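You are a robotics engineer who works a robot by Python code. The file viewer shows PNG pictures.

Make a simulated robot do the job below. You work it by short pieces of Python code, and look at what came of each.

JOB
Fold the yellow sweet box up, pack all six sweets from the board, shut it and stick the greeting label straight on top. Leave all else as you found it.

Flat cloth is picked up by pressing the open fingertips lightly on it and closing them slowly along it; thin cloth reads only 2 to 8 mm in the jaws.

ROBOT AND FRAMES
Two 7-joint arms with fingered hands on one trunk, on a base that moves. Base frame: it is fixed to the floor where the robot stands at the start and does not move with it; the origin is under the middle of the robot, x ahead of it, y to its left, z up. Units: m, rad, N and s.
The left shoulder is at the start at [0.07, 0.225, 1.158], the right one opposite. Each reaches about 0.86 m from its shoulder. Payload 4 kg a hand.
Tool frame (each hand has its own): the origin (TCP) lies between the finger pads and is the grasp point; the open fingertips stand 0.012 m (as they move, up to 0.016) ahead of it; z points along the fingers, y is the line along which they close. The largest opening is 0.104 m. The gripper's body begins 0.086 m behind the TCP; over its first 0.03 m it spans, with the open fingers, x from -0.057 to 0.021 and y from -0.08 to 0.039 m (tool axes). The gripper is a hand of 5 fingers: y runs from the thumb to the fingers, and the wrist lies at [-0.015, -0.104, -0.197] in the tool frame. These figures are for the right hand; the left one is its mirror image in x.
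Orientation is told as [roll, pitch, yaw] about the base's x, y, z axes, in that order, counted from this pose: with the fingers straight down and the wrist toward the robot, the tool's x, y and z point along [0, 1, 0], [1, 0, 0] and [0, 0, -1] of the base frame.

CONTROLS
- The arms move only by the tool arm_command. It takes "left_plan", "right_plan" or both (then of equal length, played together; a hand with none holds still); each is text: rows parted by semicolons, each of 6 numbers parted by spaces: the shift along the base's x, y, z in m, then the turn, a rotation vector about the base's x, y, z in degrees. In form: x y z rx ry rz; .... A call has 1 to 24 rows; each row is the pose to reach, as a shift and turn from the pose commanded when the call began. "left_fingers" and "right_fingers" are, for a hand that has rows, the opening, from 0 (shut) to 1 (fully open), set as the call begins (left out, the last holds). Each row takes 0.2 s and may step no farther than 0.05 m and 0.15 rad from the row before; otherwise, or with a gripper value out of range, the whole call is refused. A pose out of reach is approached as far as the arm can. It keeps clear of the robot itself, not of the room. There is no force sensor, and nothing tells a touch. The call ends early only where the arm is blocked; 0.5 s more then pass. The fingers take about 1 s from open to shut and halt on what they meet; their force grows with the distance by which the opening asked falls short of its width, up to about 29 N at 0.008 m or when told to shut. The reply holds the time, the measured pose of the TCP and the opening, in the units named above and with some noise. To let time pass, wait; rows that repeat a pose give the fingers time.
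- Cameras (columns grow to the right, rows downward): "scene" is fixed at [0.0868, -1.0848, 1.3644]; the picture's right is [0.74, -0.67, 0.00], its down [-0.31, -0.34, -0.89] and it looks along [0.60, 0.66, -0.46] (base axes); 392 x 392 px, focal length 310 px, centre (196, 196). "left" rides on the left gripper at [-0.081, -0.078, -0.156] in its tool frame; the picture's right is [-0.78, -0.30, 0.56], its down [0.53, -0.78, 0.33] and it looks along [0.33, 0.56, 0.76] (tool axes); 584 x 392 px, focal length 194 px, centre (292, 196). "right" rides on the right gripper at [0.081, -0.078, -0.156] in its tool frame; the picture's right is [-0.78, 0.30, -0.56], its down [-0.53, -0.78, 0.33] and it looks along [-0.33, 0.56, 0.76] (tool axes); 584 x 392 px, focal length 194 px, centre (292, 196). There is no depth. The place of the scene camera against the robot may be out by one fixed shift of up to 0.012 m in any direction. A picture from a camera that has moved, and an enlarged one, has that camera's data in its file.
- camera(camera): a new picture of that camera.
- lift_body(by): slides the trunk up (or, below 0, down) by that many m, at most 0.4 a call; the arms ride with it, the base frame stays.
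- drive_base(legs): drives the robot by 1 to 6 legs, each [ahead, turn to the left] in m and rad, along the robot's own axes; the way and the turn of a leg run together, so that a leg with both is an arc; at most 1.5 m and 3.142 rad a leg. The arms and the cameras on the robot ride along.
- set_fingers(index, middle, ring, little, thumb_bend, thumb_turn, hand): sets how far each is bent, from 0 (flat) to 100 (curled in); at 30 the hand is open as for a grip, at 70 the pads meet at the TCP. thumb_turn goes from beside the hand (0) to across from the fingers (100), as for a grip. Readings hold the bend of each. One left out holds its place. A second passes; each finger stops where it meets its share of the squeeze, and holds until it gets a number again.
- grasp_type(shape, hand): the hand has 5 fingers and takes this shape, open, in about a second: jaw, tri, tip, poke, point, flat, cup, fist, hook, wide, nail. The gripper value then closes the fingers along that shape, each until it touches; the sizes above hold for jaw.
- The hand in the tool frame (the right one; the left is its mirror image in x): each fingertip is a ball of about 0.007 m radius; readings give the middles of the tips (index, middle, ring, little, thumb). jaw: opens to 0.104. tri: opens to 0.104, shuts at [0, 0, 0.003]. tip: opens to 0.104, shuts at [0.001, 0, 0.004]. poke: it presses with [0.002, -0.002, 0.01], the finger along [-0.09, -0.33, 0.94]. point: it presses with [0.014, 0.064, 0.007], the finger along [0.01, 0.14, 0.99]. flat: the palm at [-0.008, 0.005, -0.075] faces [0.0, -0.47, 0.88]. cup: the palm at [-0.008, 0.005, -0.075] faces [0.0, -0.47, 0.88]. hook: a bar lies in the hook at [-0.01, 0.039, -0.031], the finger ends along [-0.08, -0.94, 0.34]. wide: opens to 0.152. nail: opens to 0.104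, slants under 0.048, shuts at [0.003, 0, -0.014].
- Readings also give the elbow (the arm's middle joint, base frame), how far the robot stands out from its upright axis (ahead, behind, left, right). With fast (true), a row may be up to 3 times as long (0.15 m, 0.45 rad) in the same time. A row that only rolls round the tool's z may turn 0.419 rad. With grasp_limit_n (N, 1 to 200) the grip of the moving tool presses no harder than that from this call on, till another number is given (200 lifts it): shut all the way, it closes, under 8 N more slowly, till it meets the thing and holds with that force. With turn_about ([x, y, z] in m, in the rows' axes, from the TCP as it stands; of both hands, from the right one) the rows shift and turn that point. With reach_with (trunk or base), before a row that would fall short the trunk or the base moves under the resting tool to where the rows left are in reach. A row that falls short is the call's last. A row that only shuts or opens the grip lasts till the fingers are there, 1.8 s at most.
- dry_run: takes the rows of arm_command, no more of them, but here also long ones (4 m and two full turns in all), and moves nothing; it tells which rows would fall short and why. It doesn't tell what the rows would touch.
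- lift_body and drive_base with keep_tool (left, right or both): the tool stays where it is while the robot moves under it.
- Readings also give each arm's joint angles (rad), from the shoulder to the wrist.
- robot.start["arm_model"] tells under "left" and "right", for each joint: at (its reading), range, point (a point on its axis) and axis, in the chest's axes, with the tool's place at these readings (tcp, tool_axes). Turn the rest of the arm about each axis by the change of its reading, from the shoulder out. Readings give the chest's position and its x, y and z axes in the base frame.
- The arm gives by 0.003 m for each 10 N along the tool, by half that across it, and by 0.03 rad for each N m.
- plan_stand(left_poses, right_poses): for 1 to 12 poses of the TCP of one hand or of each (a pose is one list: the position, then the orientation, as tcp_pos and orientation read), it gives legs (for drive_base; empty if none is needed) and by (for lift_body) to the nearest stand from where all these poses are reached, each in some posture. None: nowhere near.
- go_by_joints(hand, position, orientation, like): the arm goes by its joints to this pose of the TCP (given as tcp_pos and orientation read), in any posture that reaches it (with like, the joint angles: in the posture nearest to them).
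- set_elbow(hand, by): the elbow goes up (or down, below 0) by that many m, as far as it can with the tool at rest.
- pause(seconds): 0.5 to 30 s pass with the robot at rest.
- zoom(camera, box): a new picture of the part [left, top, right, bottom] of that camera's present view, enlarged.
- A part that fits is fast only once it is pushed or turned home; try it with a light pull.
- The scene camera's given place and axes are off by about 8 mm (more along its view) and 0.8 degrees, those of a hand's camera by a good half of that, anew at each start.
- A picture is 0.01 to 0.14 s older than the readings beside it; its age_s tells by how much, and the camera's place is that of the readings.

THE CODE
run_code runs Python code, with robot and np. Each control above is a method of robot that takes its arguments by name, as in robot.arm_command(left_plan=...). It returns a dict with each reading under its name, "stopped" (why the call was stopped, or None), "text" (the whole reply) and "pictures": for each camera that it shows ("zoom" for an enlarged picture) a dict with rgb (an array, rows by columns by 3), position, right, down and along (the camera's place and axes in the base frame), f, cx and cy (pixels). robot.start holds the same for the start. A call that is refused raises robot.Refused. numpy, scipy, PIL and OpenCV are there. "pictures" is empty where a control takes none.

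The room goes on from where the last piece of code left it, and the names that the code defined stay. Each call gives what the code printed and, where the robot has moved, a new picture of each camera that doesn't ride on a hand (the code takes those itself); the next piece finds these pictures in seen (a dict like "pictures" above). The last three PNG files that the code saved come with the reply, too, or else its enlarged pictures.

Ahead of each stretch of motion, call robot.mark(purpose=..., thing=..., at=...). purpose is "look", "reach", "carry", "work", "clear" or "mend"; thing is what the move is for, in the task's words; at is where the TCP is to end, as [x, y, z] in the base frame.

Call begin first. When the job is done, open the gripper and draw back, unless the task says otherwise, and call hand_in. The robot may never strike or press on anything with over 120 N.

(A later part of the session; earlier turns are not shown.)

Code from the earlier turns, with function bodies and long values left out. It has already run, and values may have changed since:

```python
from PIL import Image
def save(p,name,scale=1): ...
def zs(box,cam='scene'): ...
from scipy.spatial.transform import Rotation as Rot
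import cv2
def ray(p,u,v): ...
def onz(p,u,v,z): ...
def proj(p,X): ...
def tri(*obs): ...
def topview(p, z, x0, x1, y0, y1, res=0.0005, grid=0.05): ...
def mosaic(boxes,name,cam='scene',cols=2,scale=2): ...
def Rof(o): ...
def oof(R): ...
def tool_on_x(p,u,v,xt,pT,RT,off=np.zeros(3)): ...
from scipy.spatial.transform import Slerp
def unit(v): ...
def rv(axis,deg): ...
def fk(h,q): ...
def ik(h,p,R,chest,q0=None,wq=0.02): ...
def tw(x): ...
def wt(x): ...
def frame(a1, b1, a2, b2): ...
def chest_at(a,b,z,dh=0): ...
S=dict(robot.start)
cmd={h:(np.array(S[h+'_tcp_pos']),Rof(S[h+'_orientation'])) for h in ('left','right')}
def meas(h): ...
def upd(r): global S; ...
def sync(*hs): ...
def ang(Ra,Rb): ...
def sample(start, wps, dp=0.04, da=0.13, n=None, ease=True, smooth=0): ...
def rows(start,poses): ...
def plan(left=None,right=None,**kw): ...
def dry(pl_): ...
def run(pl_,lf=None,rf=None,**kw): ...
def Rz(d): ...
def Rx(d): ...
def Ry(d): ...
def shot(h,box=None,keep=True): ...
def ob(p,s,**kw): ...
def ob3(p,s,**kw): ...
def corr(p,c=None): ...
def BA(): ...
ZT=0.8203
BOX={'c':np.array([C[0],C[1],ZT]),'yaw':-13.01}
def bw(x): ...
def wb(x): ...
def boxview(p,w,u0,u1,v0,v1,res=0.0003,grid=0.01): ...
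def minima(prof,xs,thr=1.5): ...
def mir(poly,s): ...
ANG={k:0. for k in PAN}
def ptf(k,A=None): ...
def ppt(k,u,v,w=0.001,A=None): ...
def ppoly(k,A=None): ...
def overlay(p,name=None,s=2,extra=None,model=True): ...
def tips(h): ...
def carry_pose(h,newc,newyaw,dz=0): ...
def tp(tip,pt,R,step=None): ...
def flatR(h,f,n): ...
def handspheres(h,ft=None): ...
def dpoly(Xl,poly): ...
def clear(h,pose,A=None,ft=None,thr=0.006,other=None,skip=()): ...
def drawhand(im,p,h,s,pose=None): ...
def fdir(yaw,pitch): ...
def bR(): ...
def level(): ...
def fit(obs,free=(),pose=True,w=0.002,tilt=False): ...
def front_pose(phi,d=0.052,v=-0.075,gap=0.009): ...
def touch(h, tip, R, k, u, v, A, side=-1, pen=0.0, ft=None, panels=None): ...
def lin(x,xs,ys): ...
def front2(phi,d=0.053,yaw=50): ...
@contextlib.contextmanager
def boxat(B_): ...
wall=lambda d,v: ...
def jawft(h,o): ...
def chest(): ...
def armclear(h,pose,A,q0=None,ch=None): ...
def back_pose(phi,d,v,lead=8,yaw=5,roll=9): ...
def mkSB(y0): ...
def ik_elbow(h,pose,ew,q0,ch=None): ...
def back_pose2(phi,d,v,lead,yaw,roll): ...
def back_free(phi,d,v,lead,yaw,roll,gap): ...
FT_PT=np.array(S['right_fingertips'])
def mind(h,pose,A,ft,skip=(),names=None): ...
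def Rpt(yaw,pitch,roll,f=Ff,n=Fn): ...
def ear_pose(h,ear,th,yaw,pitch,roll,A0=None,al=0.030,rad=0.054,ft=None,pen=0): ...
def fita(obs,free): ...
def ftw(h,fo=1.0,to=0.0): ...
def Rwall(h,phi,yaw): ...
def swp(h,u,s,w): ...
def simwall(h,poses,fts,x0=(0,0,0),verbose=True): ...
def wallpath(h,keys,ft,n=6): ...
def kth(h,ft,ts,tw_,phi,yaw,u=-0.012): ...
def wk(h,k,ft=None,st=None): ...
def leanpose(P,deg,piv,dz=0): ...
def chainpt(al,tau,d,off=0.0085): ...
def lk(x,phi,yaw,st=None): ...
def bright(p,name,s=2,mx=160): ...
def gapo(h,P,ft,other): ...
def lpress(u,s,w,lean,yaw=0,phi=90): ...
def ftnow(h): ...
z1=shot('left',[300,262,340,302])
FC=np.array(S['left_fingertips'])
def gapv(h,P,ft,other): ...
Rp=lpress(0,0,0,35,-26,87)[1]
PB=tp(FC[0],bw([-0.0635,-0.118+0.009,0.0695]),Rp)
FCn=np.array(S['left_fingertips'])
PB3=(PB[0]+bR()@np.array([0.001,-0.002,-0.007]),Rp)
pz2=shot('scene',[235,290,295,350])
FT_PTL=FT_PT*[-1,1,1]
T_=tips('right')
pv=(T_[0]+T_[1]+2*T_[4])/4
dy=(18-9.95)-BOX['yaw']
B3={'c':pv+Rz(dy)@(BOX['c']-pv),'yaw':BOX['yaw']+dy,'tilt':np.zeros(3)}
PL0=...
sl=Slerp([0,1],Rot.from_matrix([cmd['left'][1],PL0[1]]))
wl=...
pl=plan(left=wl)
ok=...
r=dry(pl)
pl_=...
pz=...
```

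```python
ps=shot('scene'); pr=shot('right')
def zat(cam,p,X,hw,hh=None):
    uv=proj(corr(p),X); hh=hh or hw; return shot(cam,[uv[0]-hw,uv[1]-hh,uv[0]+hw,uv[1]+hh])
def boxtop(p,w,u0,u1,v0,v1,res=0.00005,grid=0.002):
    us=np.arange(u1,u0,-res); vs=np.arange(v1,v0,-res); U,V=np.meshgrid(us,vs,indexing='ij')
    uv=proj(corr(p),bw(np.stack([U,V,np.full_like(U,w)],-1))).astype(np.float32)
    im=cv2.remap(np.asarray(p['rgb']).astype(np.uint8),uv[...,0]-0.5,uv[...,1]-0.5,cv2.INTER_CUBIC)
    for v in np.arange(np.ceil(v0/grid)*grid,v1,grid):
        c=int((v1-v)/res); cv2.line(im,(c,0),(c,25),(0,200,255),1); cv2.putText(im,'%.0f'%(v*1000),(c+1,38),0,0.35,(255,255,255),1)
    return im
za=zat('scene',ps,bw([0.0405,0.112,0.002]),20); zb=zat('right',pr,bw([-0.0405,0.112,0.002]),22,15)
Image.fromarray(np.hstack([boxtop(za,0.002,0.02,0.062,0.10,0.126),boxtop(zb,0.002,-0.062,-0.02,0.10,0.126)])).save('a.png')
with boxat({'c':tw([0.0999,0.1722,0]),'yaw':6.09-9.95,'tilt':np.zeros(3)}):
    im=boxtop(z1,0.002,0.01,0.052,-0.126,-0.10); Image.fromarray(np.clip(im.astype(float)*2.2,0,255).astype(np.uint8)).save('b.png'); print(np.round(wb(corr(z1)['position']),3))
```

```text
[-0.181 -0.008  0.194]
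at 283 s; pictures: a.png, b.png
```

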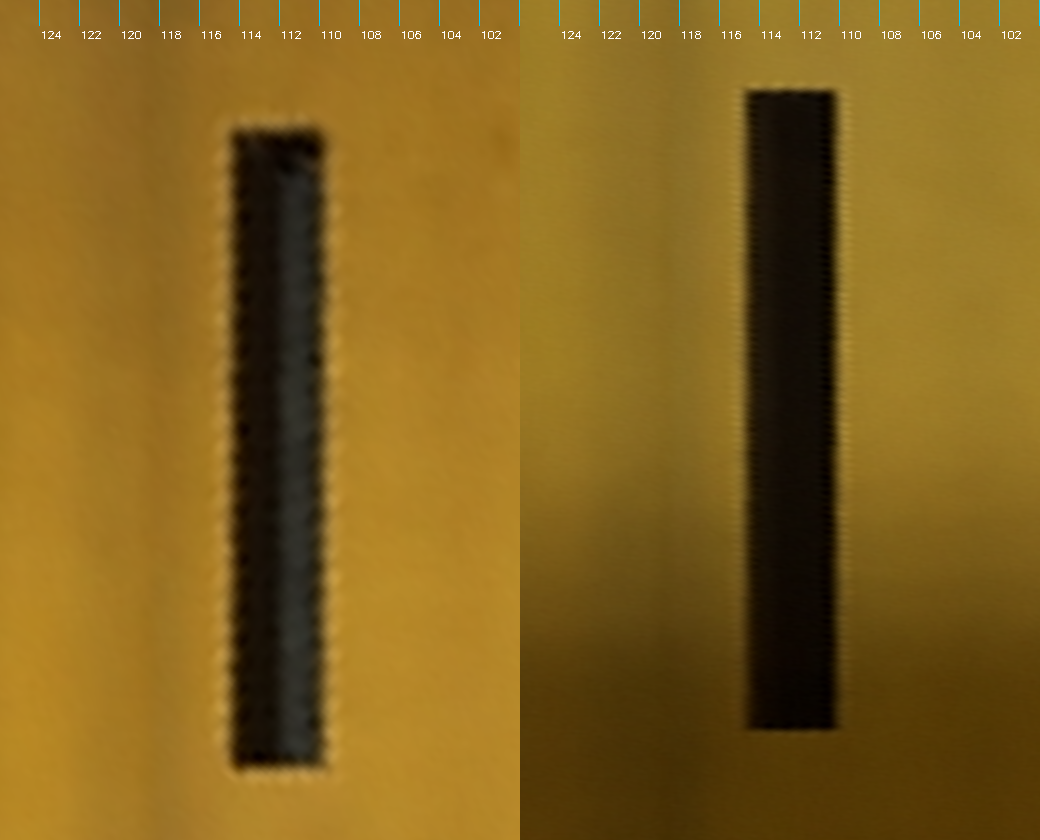

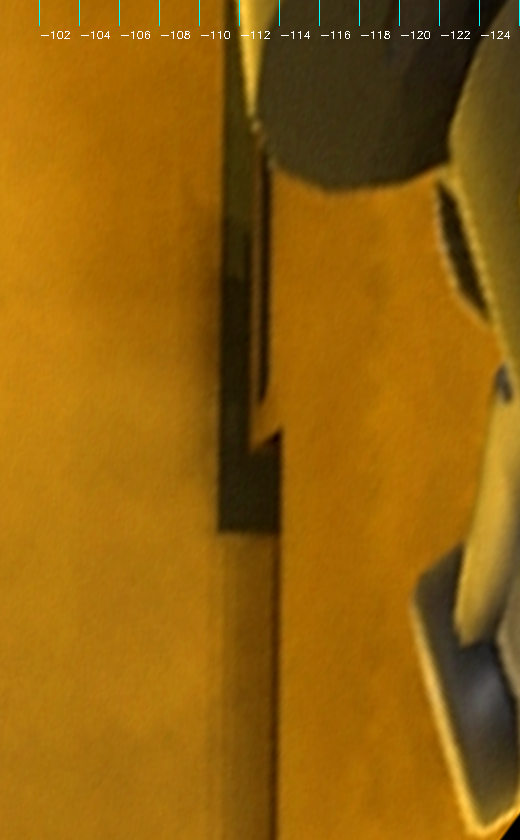

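```python
FC=np.array(S['left_fingertips']); print(FC,S['left_bend'],S['right_bend'],S['right_fingertips'])
res=[]
for lean in (15,22,30,38):
  for phi in (95,105,115):
    for yaw in (10,-5,-20,-35):
        Rp=lpress(0,0,0,lean,yaw,phi)[1]; P=tp(FC[0],bw([-0.063,-0.118+0.007,0.078]),Rp); a=armclear('left',P,ANG,q0=[1.44,0.46,-1.48,2.16,1.22,-1.04,-0.57])
        Wt=wb(P[0]+FC@Rp.T)
        print(lean,phi,yaw,gapo('left',P,FC,meas('right')),mind('left',P,ANG,FC,skip=['outR','topR','inR','earFR']),a[0][3],a[1],np.round(Wt[[1,4]]-Wt[0],3).tolist())
```

```text
[[-0.0062  0.0011  0.0023]
 [ 0.0118  0.0025  0.0027]
 [ 0.0275 -0.0016 -0.0022]
 [ 0.0426  0.0057 -0.0115]
 [ 0.0017  0.0042 -0.0018]] [71.0, 71.0, 73.0, 71.0, 74.0, 100.0] [69.0, 71.0, 72.0, 62.0, 69.0, 100.0] [[0.0068, 0.0081, 0.0047], [-0.0124, 0.0058, 0.0017], [-0.0272, 0.0041, -0.0026], [-0.0412, 0.0207, -0.0132], [-0.0002, -0.0123, 0.0036]]
15 95 10 lit-palm -20 (0.0058, 'ind-front') 2.11 0.0 [[0.017, 0.002, 0.004], [0.007, -0.002, 0.006]]
15 95 -5 lit-palm -13 (0.0058, 'ind-front') 2.03 0.0 [[0.017, -0.003, 0.004], [0.006, -0.004, 0.006]]
15 95 -20 lit-thumb1 -5 (0.0058, 'ind-front') 1.94 0.0 [[0.016, -0.007, 0.004], [0.005, -0.006, 0.005]]
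15 95 -35 lit-thumb1 1 (0.0051, 'ind-front') 1.85 0.0 [[0.014, -0.011, 0.003], [0.003, -0.007, 0.005]]
15 105 10 lit-palm -19 (0.0058, 'ind-front') 2.03 0.0 [[0.018, 0.002, 0.004], [0.007, -0.003, 0.005]]
15 105 -5 lit-palm -12 (0.0058, 'ind-front') 1.98 0.0 [[0.017, -0.003, 0.004], [0.006, -0.005, 0.005]]
15 105 -20 lit-thumb1 -5 (0.0053, 'ind-front') 1.92 0.0 [[0.016, -0.007, 0.004], [0.005, -0.007, 0.005]]
15 105 -35 lit-thumb1 2 (0.0041, 'ind-front') 1.87 0.0 [[0.014, -0.011, 0.003], [0.003, -0.008, 0.004]]
15 115 10 lit-palm -17 (0.0058, 'ind-front') 1.93 0.0 [[0.018, 0.002, 0.004], [0.008, -0.003, 0.005]]
15 115 -5 lit-palm -10 (0.0058, 'ind-front') 1.91 0.0 [[0.017, -0.003, 0.004], [0.007, -0.005, 0.004]]
15 115 -20 lit-thumb1 -5 (0.0046, 'ind-front') 1.89 0.0 [[0.016, -0.007, 0.003], [0.005, -0.007, 0.004]]
15 115 -35 lit-thumb1 3 (0.0032, 'ind-front') 1.87 0.0 [[0.014, -0.011, 0.003], [0.003, -0.008, 0.003]]
22 95 10 lit-palm -14 (0.0058, 'ind-front') 2.19 0.0 [[0.017, 0.002, 0.006], [0.006, -0.002, 0.007]]
22 95 -5 lit-palm -13 (0.0058, 'ind-front') 2.11 0.0 [[0.017, -0.003, 0.006], [0.006, -0.004, 0.006]]
22 95 -20 lit-palm -3 (0.0053, 'ind-front') 2.03 0.0 [[0.015, -0.007, 0.006], [0.004, -0.006, 0.006]]
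22 95 -35 lit-thumb1 3 (0.0043, 'ind-front') 1.94 0.0 [[0.013, -0.011, 0.005], [0.003, -0.007, 0.005]]
22 105 10 lit-palm -15 (0.0058, 'ind-front') 2.11 0.0 [[0.017, 0.002, 0.006], [0.007, -0.003, 0.006]]
22 105 -5 lit-palm -12 (0.0058, 'ind-front') 2.07 0.0 [[0.017, -0.003, 0.006], [0.006, -0.005, 0.006]]
22 105 -20 lit-thumb1 -2 (0.0046, 'ind-front') 2.01 0.0 [[0.016, -0.007, 0.005], [0.004, -0.007, 0.005]]
22 105 -35 lit-thumb1 4 (0.0034, 'ind-front') 1.96 0.0 [[0.013, -0.011, 0.005], [0.003, -0.008, 0.004]]
22 115 10 lit-palm -16 (0.0058, 'ind-front') 2.01 0.0 [[0.017, 0.002, 0.006], [0.007, -0.003, 0.005]]
22 115 -5 lit-palm -11 (0.0057, 'ind-front') 1.99 0.0 [[0.017, -0.003, 0.006], [0.006, -0.005, 0.005]]
22 115 -20 lit-thumb1 -3 (0.0041, 'ind-front') 1.97 0.0 [[0.016, -0.007, 0.005], [0.005, -0.007, 0.004]]
22 115 -35 lit-thumb1 5 (0.0027, 'ind-front') 1.95 0.0 [[0.013, -0.011, 0.004], [0.003, -0.008, 0.004]]
30 95 10 lit-palm -7 (0.0058, 'ind-front') 2.27 0.0 [[0.016, 0.002, 0.009], [0.005, -0.002, 0.007]]
30 95 -5 lit-palm -8 (0.0057, 'ind-front') 2.2 0.0 [[0.016, -0.003, 0.008], [0.005, -0.004, 0.007]]
30 95 -20 lit-palm -1 (0.0045, 'ind-front') 2.13 0.0 [[0.015, -0.007, 0.008], [0.004, -0.006, 0.006]]
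30 95 -35 lit-thumb1 8 (0.0034, 'ind-front') 2.05 0.0 [[0.012, -0.011, 0.007], [0.002, -0.007, 0.006]]
30 105 10 lit-palm -8 (0.0058, 'ind-front') 2.2 0.0 [[0.016, 0.002, 0.008], [0.006, -0.003, 0.007]]
30 105 -5 lit-palm -8 (0.0054, 'ind-front') 2.15 0.0 [[0.016, -0.003, 0.008], [0.005, -0.005, 0.006]]
30 105 -20 lit-palm -0 (0.004, 'ind-front') 2.11 0.0 [[0.015, -0.007, 0.008], [0.004, -0.007, 0.006]]
30 105 -35 lit-thumb1 8 (0.0027, 'ind-front') 2.06 0.0 [[0.013, -0.011, 0.006], [0.002, -0.008, 0.005]]
30 115 10 lit-palm -10 (0.0058, 'ind-front') 2.1 0.0 [[0.016, 0.002, 0.008], [0.006, -0.003, 0.006]]
30 115 -5 lit-palm -8 (0.0052, 'ind-front') 2.08 0.0 [[0.016, -0.003, 0.008], [0.005, -0.005, 0.006]]
30 115 -20 lit-palm 0 (0.0035, 'ind-front') 2.06 0.0 [[0.015, -0.007, 0.007], [0.004, -0.007, 0.005]]
30 115 -35 lit-thumb1 9 (0.0017, 'ind-front') 2.04 0.0 [[0.013, -0.011, 0.006], [0.002, -0.008, 0.004]]
38 95 10 ring-palm -1 (0.0058, 'ind-front') 2.34 0.0 [[0.014, 0.002, 0.011], [0.004, -0.002, 0.008]]
38 95 -5 lit-palm -2 (0.0049, 'ind-front') 2.28 0.0 [[0.014, -0.003, 0.011], [0.004, -0.004, 0.008]]
38 95 -20 lit-palm 3 (0.0037, 'ind-front') 2.21 0.0 [[0.013, -0.007, 0.01], [0.003, -0.006, 0.007]]
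38 95 -35 ring-palm 10 (0.0026, 'ind-front') 2.14 0.0 [[0.011, -0.011, 0.008], [0.001, -0.007, 0.006]]
38 105 10 lit-palm -2 (0.0058, 'ind-front') 2.27 0.0 [[0.015, 0.002, 0.01], [0.005, -0.003, 0.008]]
38 105 -5 lit-palm -2 (0.0047, 'ind-front') 2.23 0.0 [[0.015, -0.003, 0.01], [0.004, -0.005, 0.007]]
38 105 -20 lit-palm 3 (0.0033, 'ind-front') 2.19 0.0 [[0.013, -0.007, 0.01], [0.003, -0.007, 0.006]]
38 105 -35 ring-palm 10 (0.0015, 'ind-front') 2.14 0.0 [[0.012, -0.011, 0.008], [0.001, -0.008, 0.005]]
38 115 10 lit-palm -4 (0.0058, 'ind-front') 2.17 0.0 [[0.015, 0.002, 0.01], [0.005, -0.003, 0.007]]
38 115 -5 lit-palm -3 (0.0047, 'ind-front') 2.15 0.0 [[0.015, -0.003, 0.01], [0.004, -0.005, 0.006]]
38 115 -20 lit-palm 3 (0.003, 'ind-front') 2.13 0.0 [[0.014, -0.007, 0.009], [0.003, -0.007, 0.006]]
38 115 -35 ring-palm 11 (0.0006, 'ind-front') 2.12 0.0 [[0.012, -0.011, 0.008], [0.002, -0.008, 0.004]]
at 283 s; pictures: none, as the robot has not moved
```

```python
ANG.update(topR=72,inR=109)
FR=np.array(S['right_fingertips'])
HLc=touch('left',FC[0],Rwall('left',72,0),'base',-0.018,-0.022,ANG,+1,0,FC)
print('L',np.round(wb(HLc[0]+FC@HLc[1].T),4),clear('left',HLc,ANG,FC,thr=0.012,other=meas('right')),armclear('left',HLc,ANG))
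sl=Slerp([0,1],Rot.from_matrix([cmd['left'][1],HLc[1]]))
wl=[(bw([-0.008,0.15,0.05]),sl(0.5).as_matrix(),0.047),(HLc[0]+bR()@[0,0.03,0.02],HLc[1],0.045),(HLc[0]+[0,0,-0.006],HLc[1],0.015)]
Ls=sample(cmd['left'],wl)
print([clear('left',P,ANG,FC,thr=0.008,other=meas('right')) for P in Ls])
m=meas('right'); pin=m[0]+m[1]@((FR[0]+FR[4])/2); print('pinch',np.round(wb(pin)+[0,0.118,0],4),np.round(bR().T@m[1],2))
def rpinch(w,lean,yaw=8,du=0):
    R=rv(bR()@np.array([0,-1.,0]),lean)@bR()@Rz(yaw)@bR().T@Rwall('right',90,0); x=wb(pin); return tp((FR[0]+FR[4])/2,bw([x[0]+du,x[1],w]),R)
PU=rpinch(0.0635,21); print(np.round(wb(PU[0]+FR@PU[1].T)+[0,0.118,0],4),clear('right',PU,ANG,FR,thr=0.004,other=HLc))
pl={'left':Ls}; r=dry(pl); r2=dry(plan(right=[PU+(0.015,)]))
```

```text
L [[-0.018  -0.022   0.0095]
 [ 0.     -0.0235  0.0096]
 [ 0.0157 -0.018   0.0129]
 [ 0.0308 -0.0221  0.024 ]
 [-0.0101 -0.0237  0.0144]] ind-base -0, ind-TABLE 2, mid1-OTHER mid1 8 (array([ 1.21,  0.74, -1.44,  1.76,  2.05, -0.82, -0.99]), np.float64(0.0), array([-0.11,  0.54,  0.19]), (np.float64(0.028), 'flapL'))
['', '', '', '', '', '', '', '', 'ind-base -1, ind-TABLE 1, mid1-OTHER mid1 13', 'ind-base -6, ind-TABLE -4, mid1-OTHER mid1 7']
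pinch [-0.0153  0.0033  0.0098] [[-0.99 -0.15 -0.01]
 [-0.15  0.99  0.01]
 [ 0.01  0.01 -1.  ]]
[[-0.0196  0.013   0.0612]
 [-0.0027  0.0134  0.071 ]
 [ 0.0097  0.0137  0.0803]
 [ 0.0167  0.0321  0.0944]
 [-0.0109 -0.0063  0.0658]] ind-earFR 1, thumb-outR -2, mid-topR -1, ind-inR -2
dry(10 rows): every row is in reach
left fingertips at the last pose, as now bent (base frame): [[0.526, -0.758, 0.823], [0.543, -0.763, 0.823], [0.56, -0.76, 0.827], [0.574, -0.765, 0.839], [0.534, -0.762, 0.828]]
dry(6 rows): every row is in reach
right fingertips at the last pose, as now bent (base frame): [[0.515, -0.841, 0.884], [0.531, -0.842, 0.892], [0.543, -0.844, 0.902], [0.554, -0.827, 0.916], [0.52, -0.86, 0.887]]
at 286 s; pictures: scene
```

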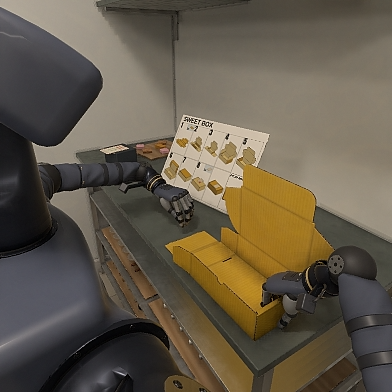

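```python
HLc=touch('left',FC[0],Rwall('left',72,0),'base',-0.018,-0.012,ANG,+1,0,FC)
wl=[(bw([-0.008,0.15,0.05]),sl(0.5).as_matrix(),0.047),(HLc[0]+bR()@[0,0.03,0.018],HLc[1],0.045),(HLc[0]+[0,0,-0.007],HLc[1],0.018)]
Ls=sample(cmd['left'],wl); PU=rpinch(0.0625,24); Rs=sample(cmd['right'],[PU+(0.015,)])
pl={'left':Ls+[Ls[-1]]*len(Rs),'right':[cmd['right']]*len(Ls)+Rs}
robot.mark(purpose='work',thing='right side wall of the sweet box',at=PU[0].tolist())
run(pl); print(S['right_bend'],np.round(wb(tips('right'))+[0,0.118,0],4),S['left_bend'],np.round(wb(tips('left')),4))
pl_=shot('left'); pr=shot('right'); ps=shot('scene')
bright(zat('left',pl_,bw([0,-0.112,0.05]),75,50),'a.png',mx=140); overlay(zat('scene',ps,bw([-0.02,-0.112,0.06]),35),'b.png',2.2,model=False); overlay(zat('right',pr,bw([-0.02,-0.112,0.06]),75,50),'c.png',2)
```

```text
left T [0.0995 0.1602 0.0118] err mm [1.5 0.2 7.5] deg 0.7 w 0.0 q [ 1.18  0.77 -1.4   1.76  2.05 -0.85 -1.01]
right T [0.0987 0.0587 0.0685] err mm [-0.7  0.6  1. ] deg 0.54 w 0.0086 q [ 0.83  0.64 -0.78  2.22  1.12 -1.43 -0.52]
[68.0, 71.0, 72.0, 62.0, 70.0, 100.0] [[-0.0194  0.0144  0.0624]
 [-0.0049  0.0128  0.0703]
 [ 0.0082  0.0141  0.0816]
 [ 0.0147  0.0324  0.096 ]
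 [-0.0108 -0.0071  0.0653]] [72.0, 71.0, 73.0, 71.0, 74.0, 100.0] [[-0.0167 -0.0115  0.0091]
 [-0.0012 -0.0134  0.0101]
 [ 0.0172 -0.0077  0.0135]
 [ 0.0323 -0.0116  0.0248]
 [-0.0106 -0.015   0.014 ]]
at 291 s; pictures: scene, a.png, b.png, c.png
```

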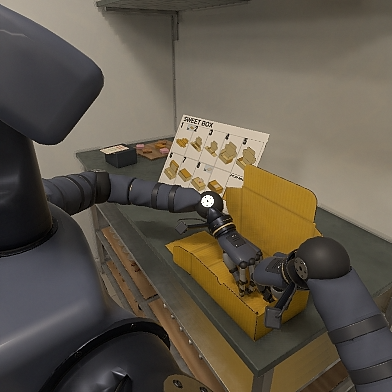

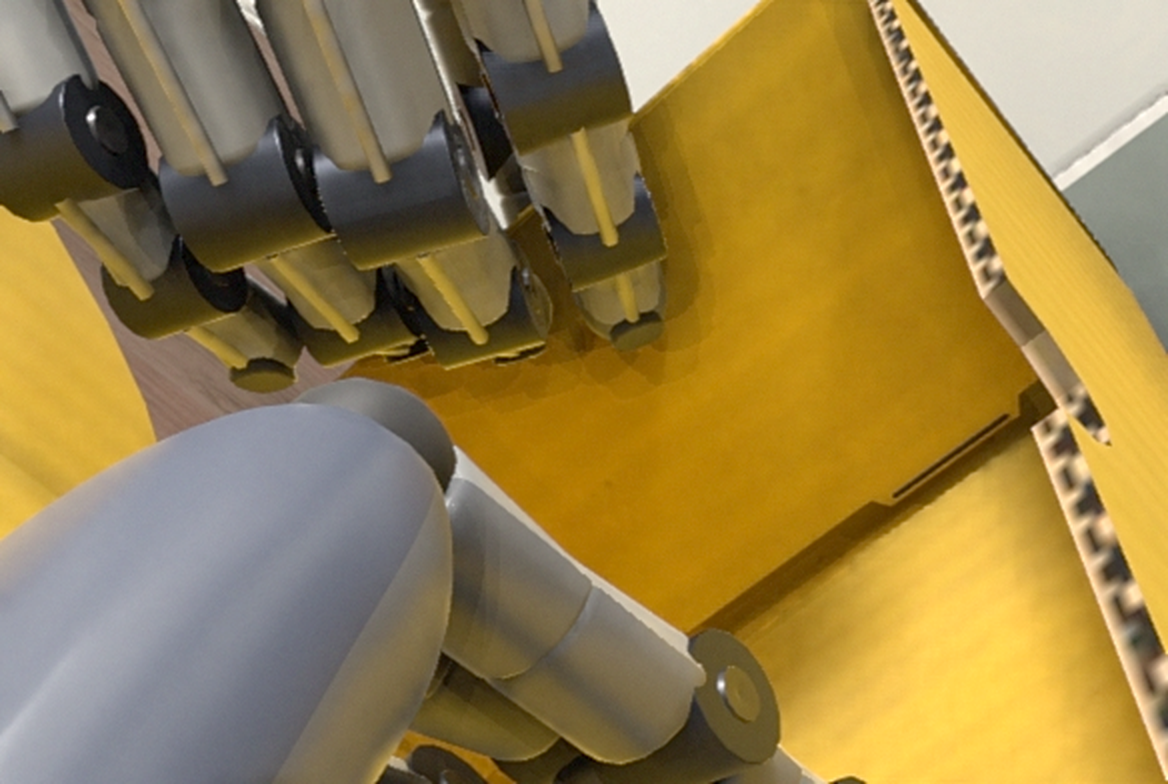

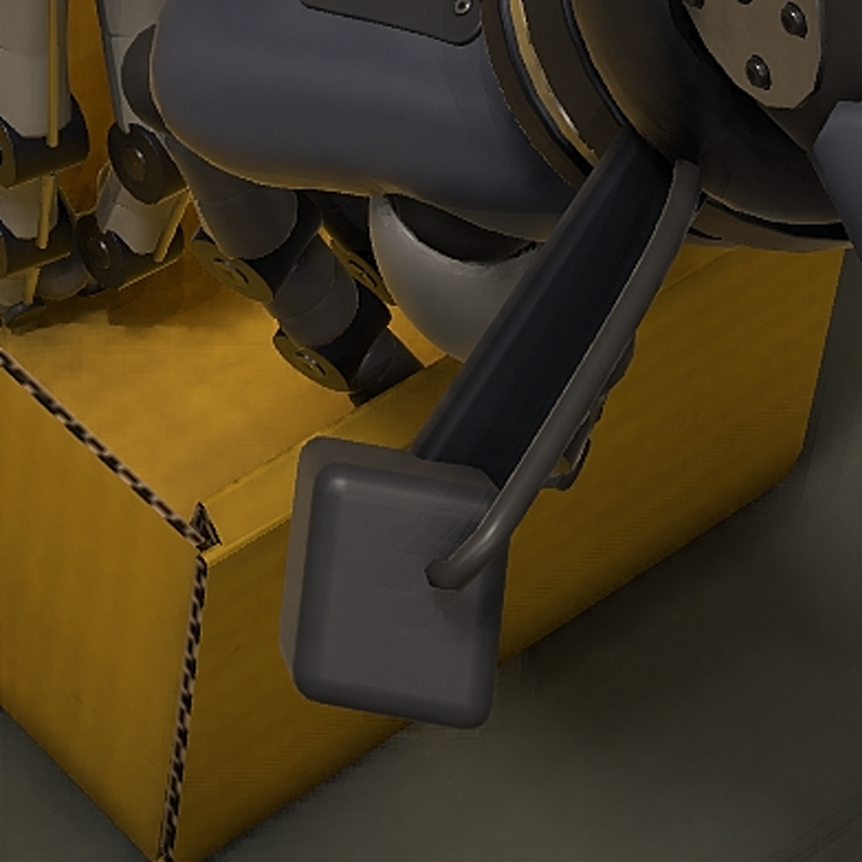

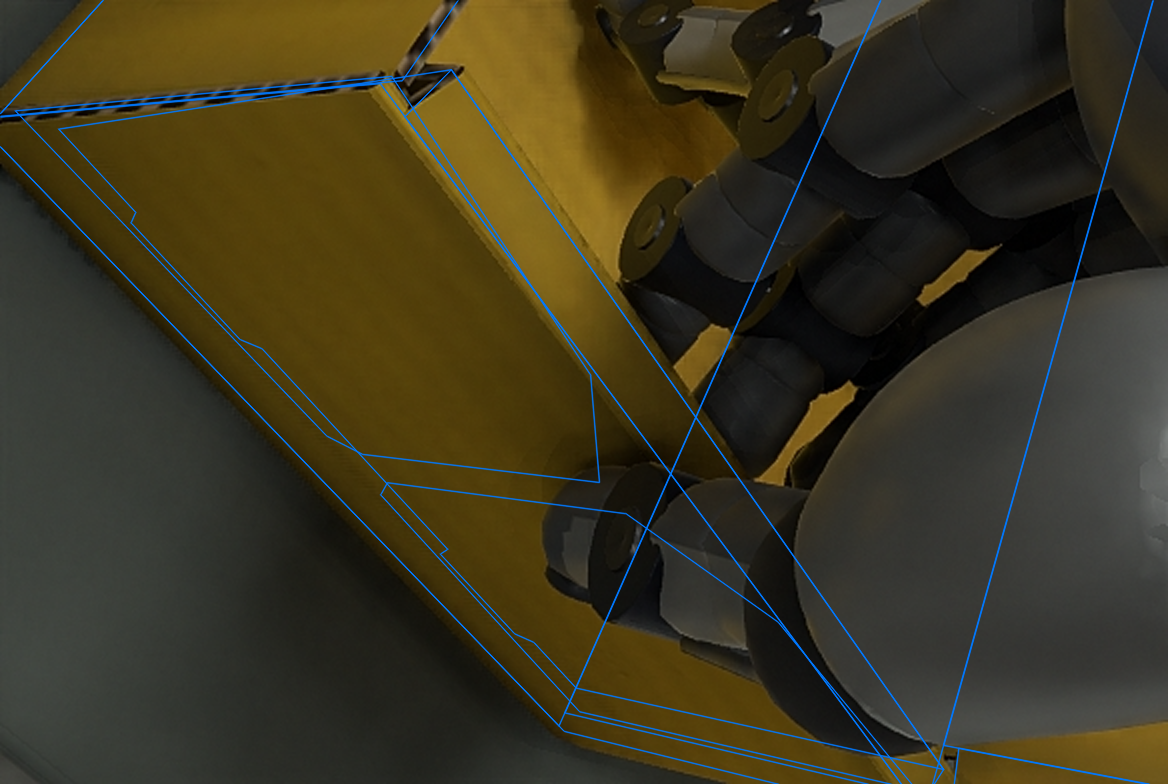

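```python
r=upd(robot.set_fingers(ring=100,little=100,hand='right')); print(S['right_bend'],S['right_fingertips'])
W,T=ftnow('right'); print(np.round(T,4),np.round(wb(W)+[0,0.118,0],4))
pl_=shot('left'); pr=shot('right')
bright(zat('left',pl_,bw([0,-0.112,0.07]),90,60),'a.png',mx=140); overlay(zat('right',pr,bw([-0.0,-0.112,0.07]),75,50),'c.png',2,model=False)
```

```text
[68.0, 71.0, 87.0, 81.0, 70.0, 100.0] [[0.0055, 0.0087, 0.0038], [-0.0103, 0.0041, 0.002], [-0.0227, -0.0251, -0.0332], [-0.0346, -0.0128, -0.029], [0.0006, -0.0147, 0.0043]]
[[ 0.0051  0.0087  0.0036]
 [-0.0122  0.0043  0.0016]
 [-0.0238 -0.0249 -0.0341]
 [-0.0355 -0.0127 -0.0287]
 [-0.0007 -0.0134  0.0031]] [[-0.0185  0.0138  0.0617]
 [-0.0031  0.0119  0.0707]
 [-0.0034 -0.0154  0.1097]
 [ 0.0078 -0.0018  0.1087]
 [-0.0106 -0.0073  0.0657]]
at 292 s; pictures: scene, a.png, c.png
```

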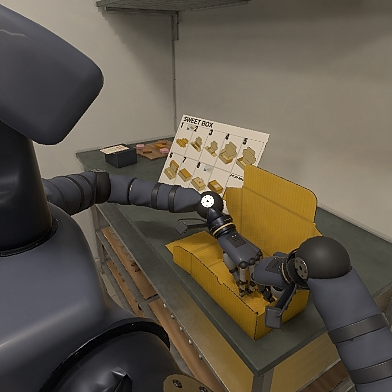

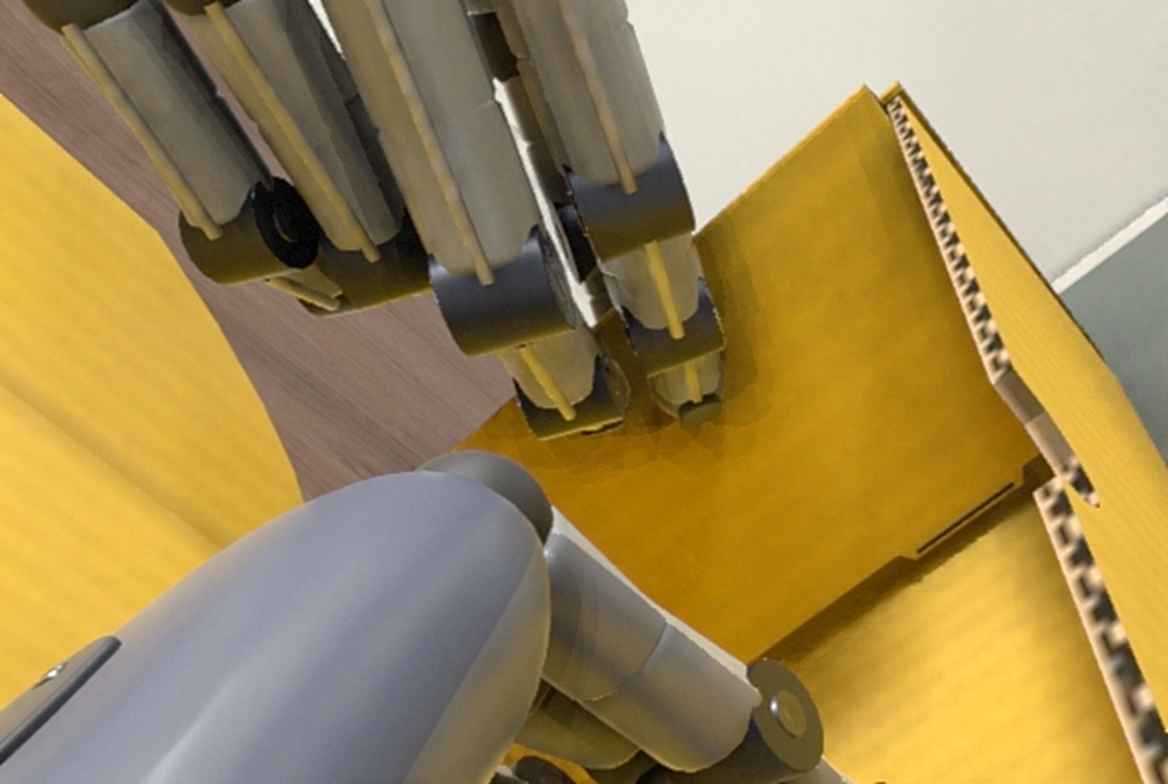

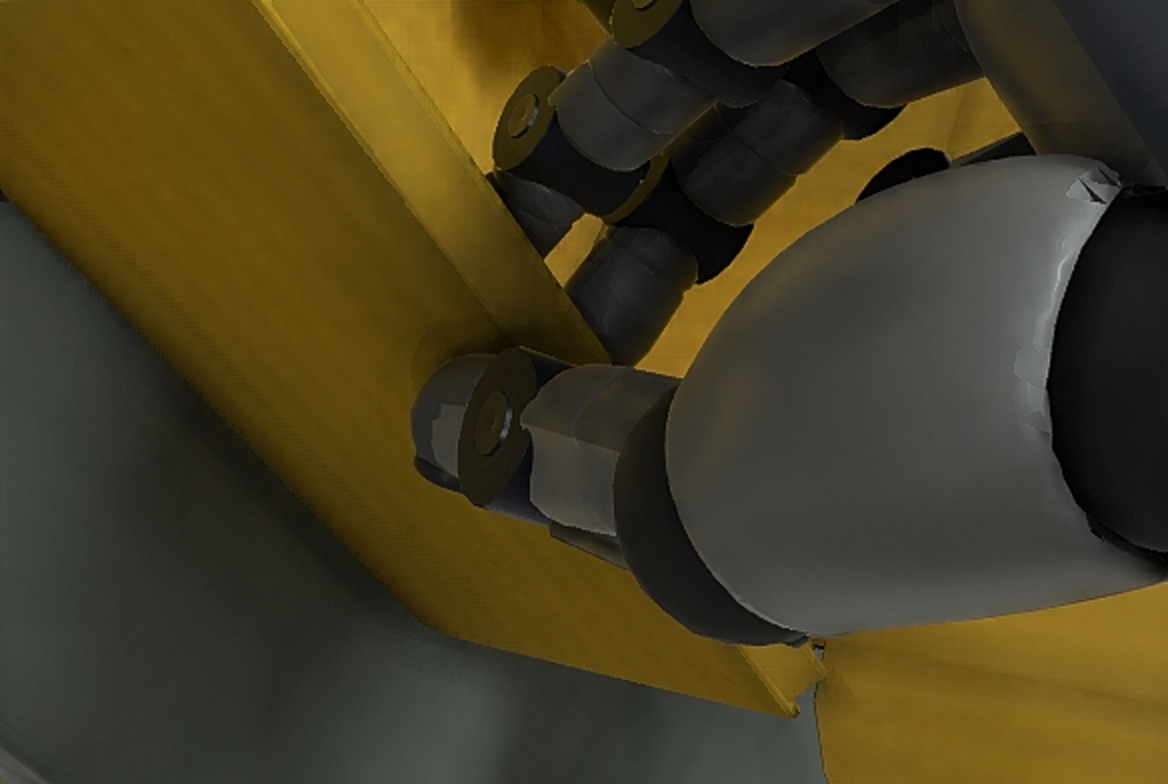

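```python
PM=rpinch(0.055,2); pl=plan(right=[PM+(0.012,)],da=0.12); r=dry(pl)
if 'fall short' not in r['text']:
    run(pl); print(S['right_bend'],np.round(wb(tips('right'))+[0,0.118,0],4))
    pl_=shot('left'); ps=shot('scene')
    bright(zat('left',pl_,bw([-0.01,-0.112,0.04]),75,50),'a.png',mx=140); overlay(zat('scene',ps,bw([-0.0,-0.112,0.07]),35),'b.png',2.2,model=False)
```

```text
dry(5 rows): every row is in reach
right fingertips at the last pose, as now bent (base frame): [[0.515, -0.839, 0.877], [0.532, -0.845, 0.879], [0.542, -0.873, 0.915], [0.555, -0.861, 0.91], [0.521, -0.862, 0.877]]
right T [0.1006 0.059  0.067 ] err mm [-0.6  0.8  7.7] deg 0.73 w 0.0073 q [ 0.9   0.56 -0.74  1.94  1.44 -1.55 -0.52]
[70.0, 71.0, 92.0, 88.0, 70.0, 100.0] [[-0.0201  0.0123  0.0626]
 [-0.0024  0.0117  0.067 ]
 [ 0.0092 -0.0132  0.1135]
 [ 0.0209 -0.0105  0.1122]
 [-0.0115 -0.008   0.0627]]
at 293 s; pictures: scene, a.png, b.png
```

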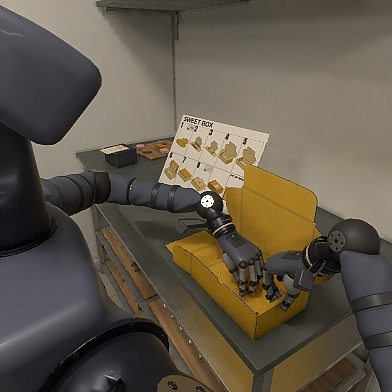

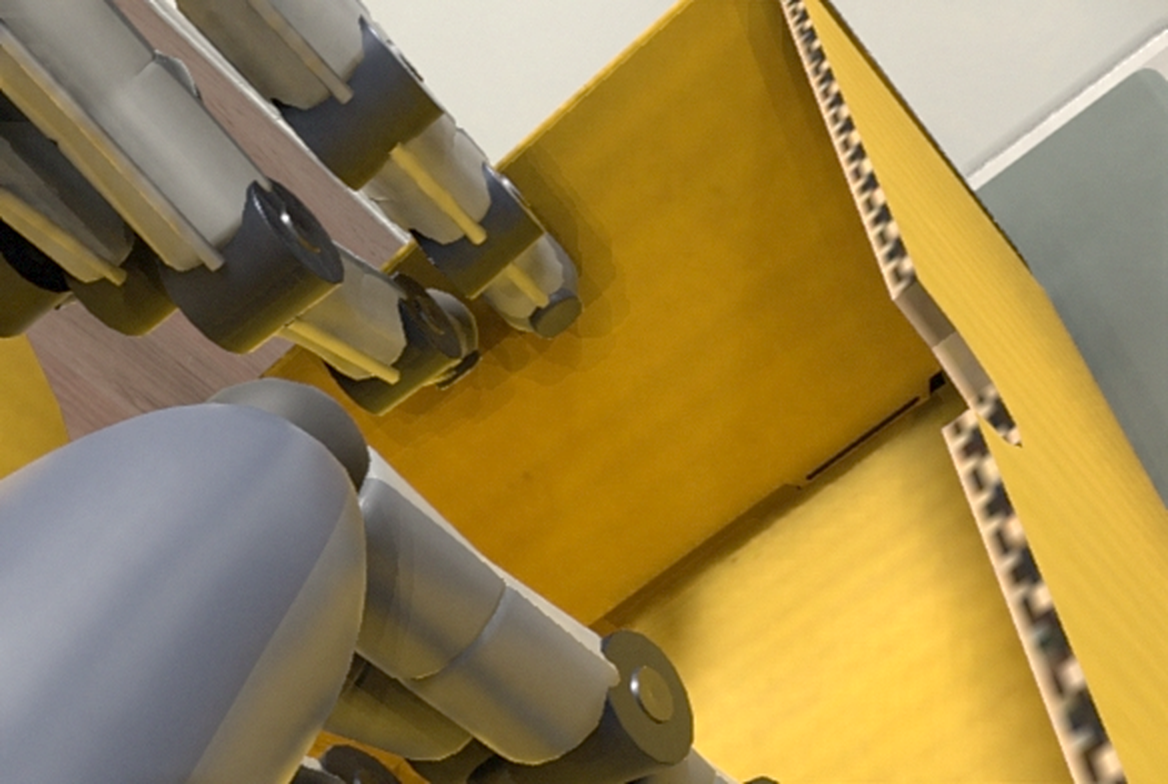

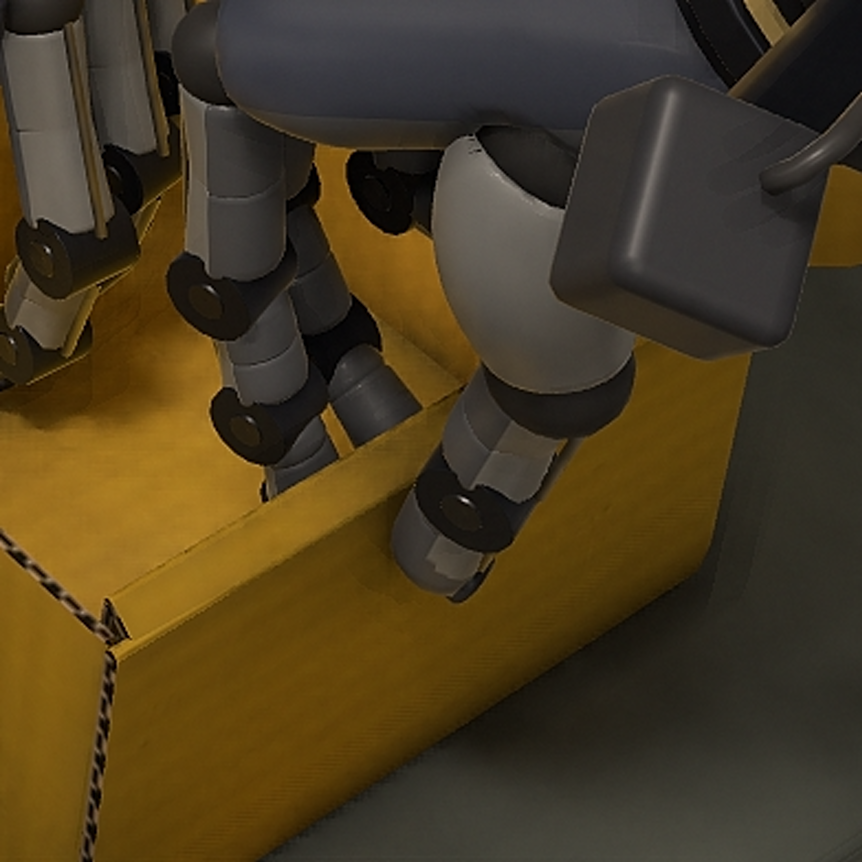

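```python
PM=rpinch(0.042,0); run(plan(right=[PM+(0.006,)])); print(S['right_bend'],np.round(wb(tips('right'))+[0,0.118,0],4))
pl_=shot('left'); ps=shot('scene')
bright(zat('left',pl_,bw([-0.01,-0.112,0.04]),75,50),'a.png',mx=140); overlay(zat('scene',ps,bw([-0.0,-0.112,0.07]),35),'b.png',2.2,model=False)
bright(zat('left',pl_,bw([-0.04,-0.112,0.003]),21,14),'c.png',mx=120)
```

```text
right T [0.1018 0.0586 0.0568] err mm [ 0.5  0.4 10.6] deg 0.92 w 0.0066 q [ 0.88  0.56 -0.75  1.91  1.44 -1.54 -0.54]
[70.0, 71.0, 92.0, 88.0, 70.0, 100.0] [[-0.0191  0.0118  0.0526]
 [-0.0013  0.0113  0.0565]
 [ 0.0118 -0.0137  0.1026]
 [ 0.0234 -0.0109  0.1009]
 [-0.0104 -0.0084  0.0525]]
at 294 s; pictures: scene, a.png, b.png, c.png
```

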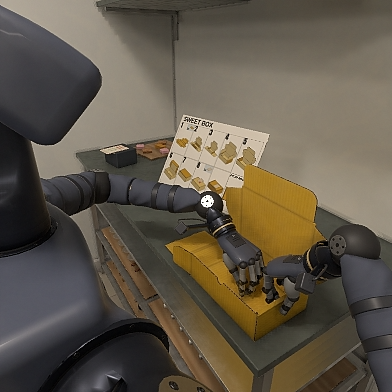

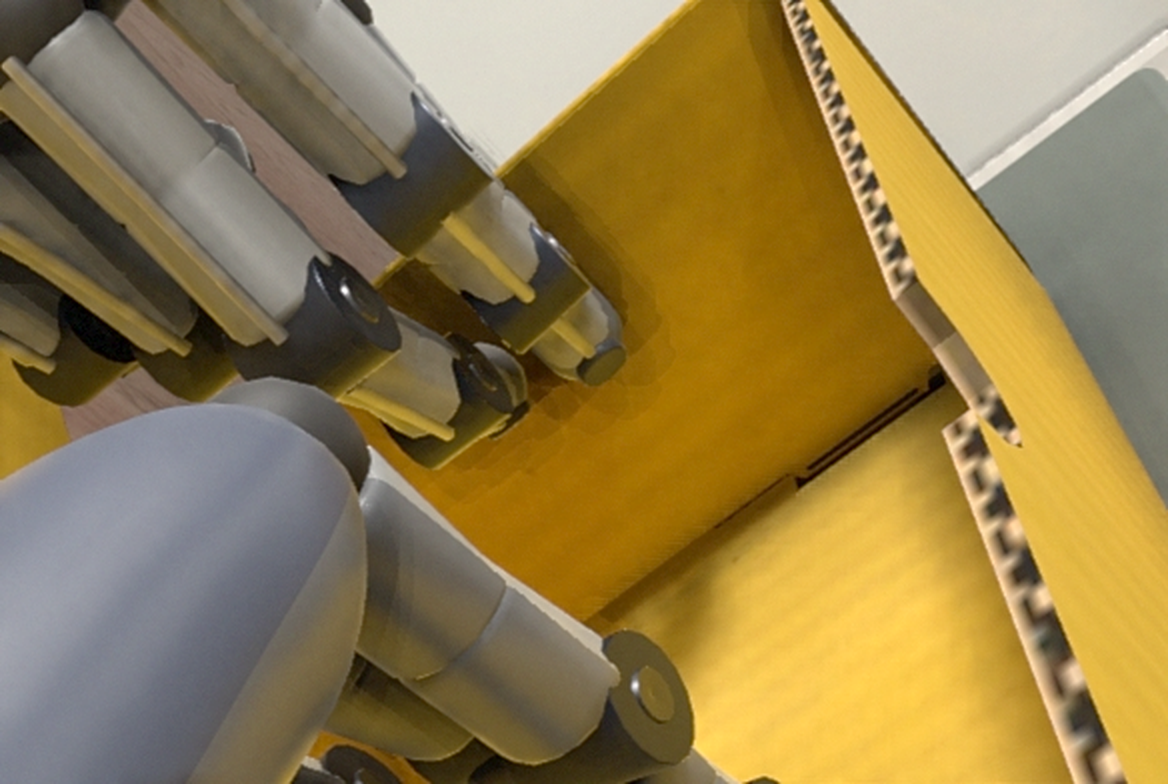

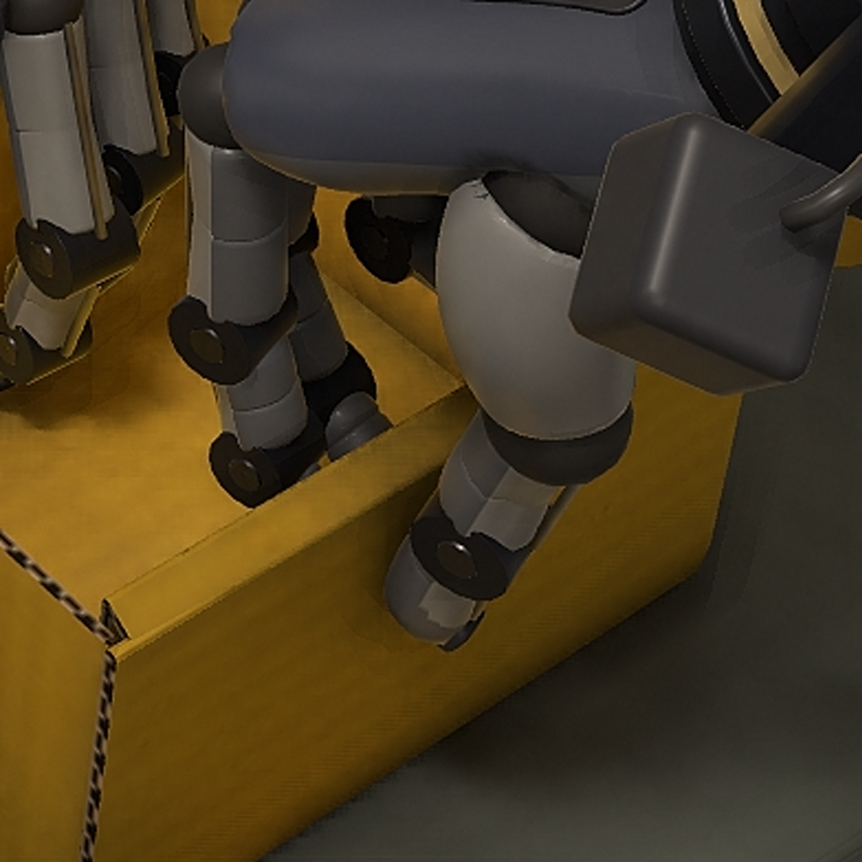

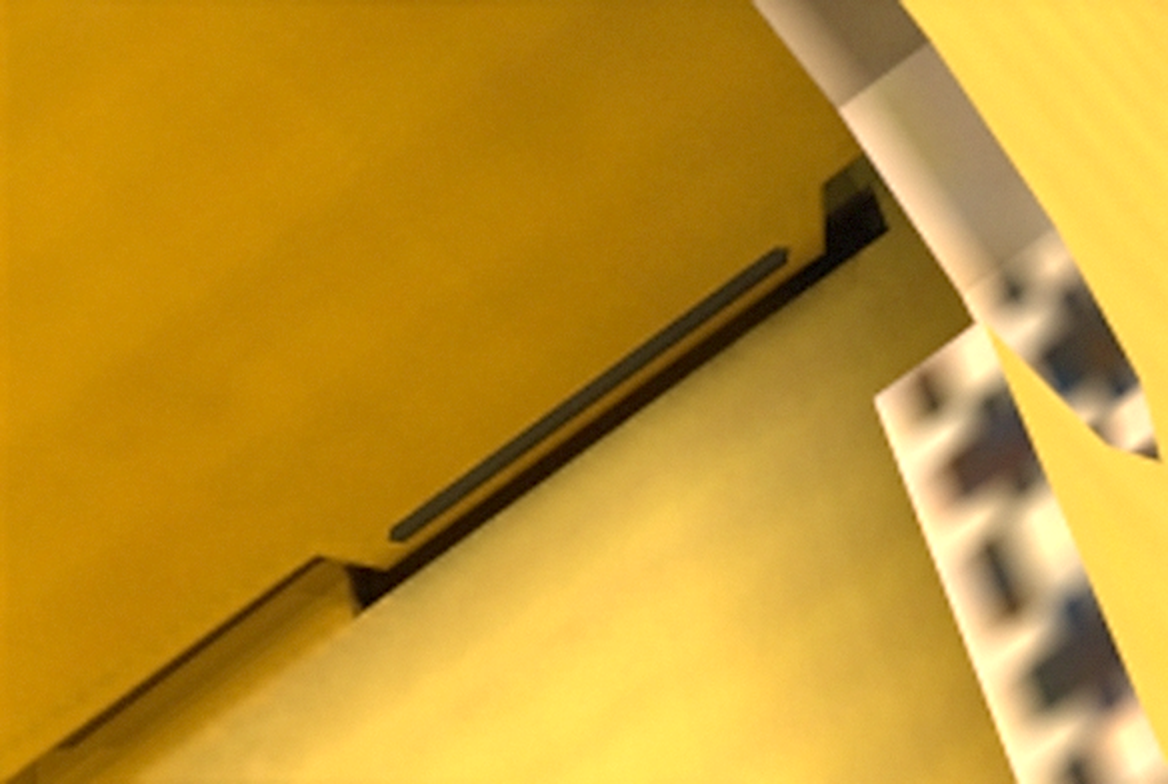

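```python
PM=rpinch(0.025,0); r=run(plan(right=[PM+(0.007,)])); print(S['right_bend'],np.round(wb(tips('right'))+[0,0.118,0],4),'click' in r['text'].lower())
pl_=shot('left'); ps=shot('scene')
bright(zat('left',pl_,bw([-0.01,-0.112,0.04]),75,50),'a.png',mx=140); overlay(zat('scene',ps,bw([-0.0,-0.112,0.07]),35),'b.png',2.2,model=False)
bright(zat('left',pl_,bw([-0.04,-0.112,0.003]),21,14),'c.png',mx=120)
```

```text
right T [0.1006 0.0593 0.0437] err mm [-0.8  1.1 14.5] deg 1.35 w 0.0067 q [ 0.86  0.56 -0.76  1.91  1.42 -1.52 -0.56]
[70.0, 72.0, 95.0, 91.0, 70.0, 100.0] [[-0.0197  0.0125  0.0404]
 [-0.0026  0.0116  0.0426]
 [ 0.0115 -0.0096  0.0978]
 [ 0.0213 -0.0091  0.094 ]
 [-0.0108 -0.008   0.0387]] False
at 295 s; pictures: scene, a.png, b.png, c.png
```

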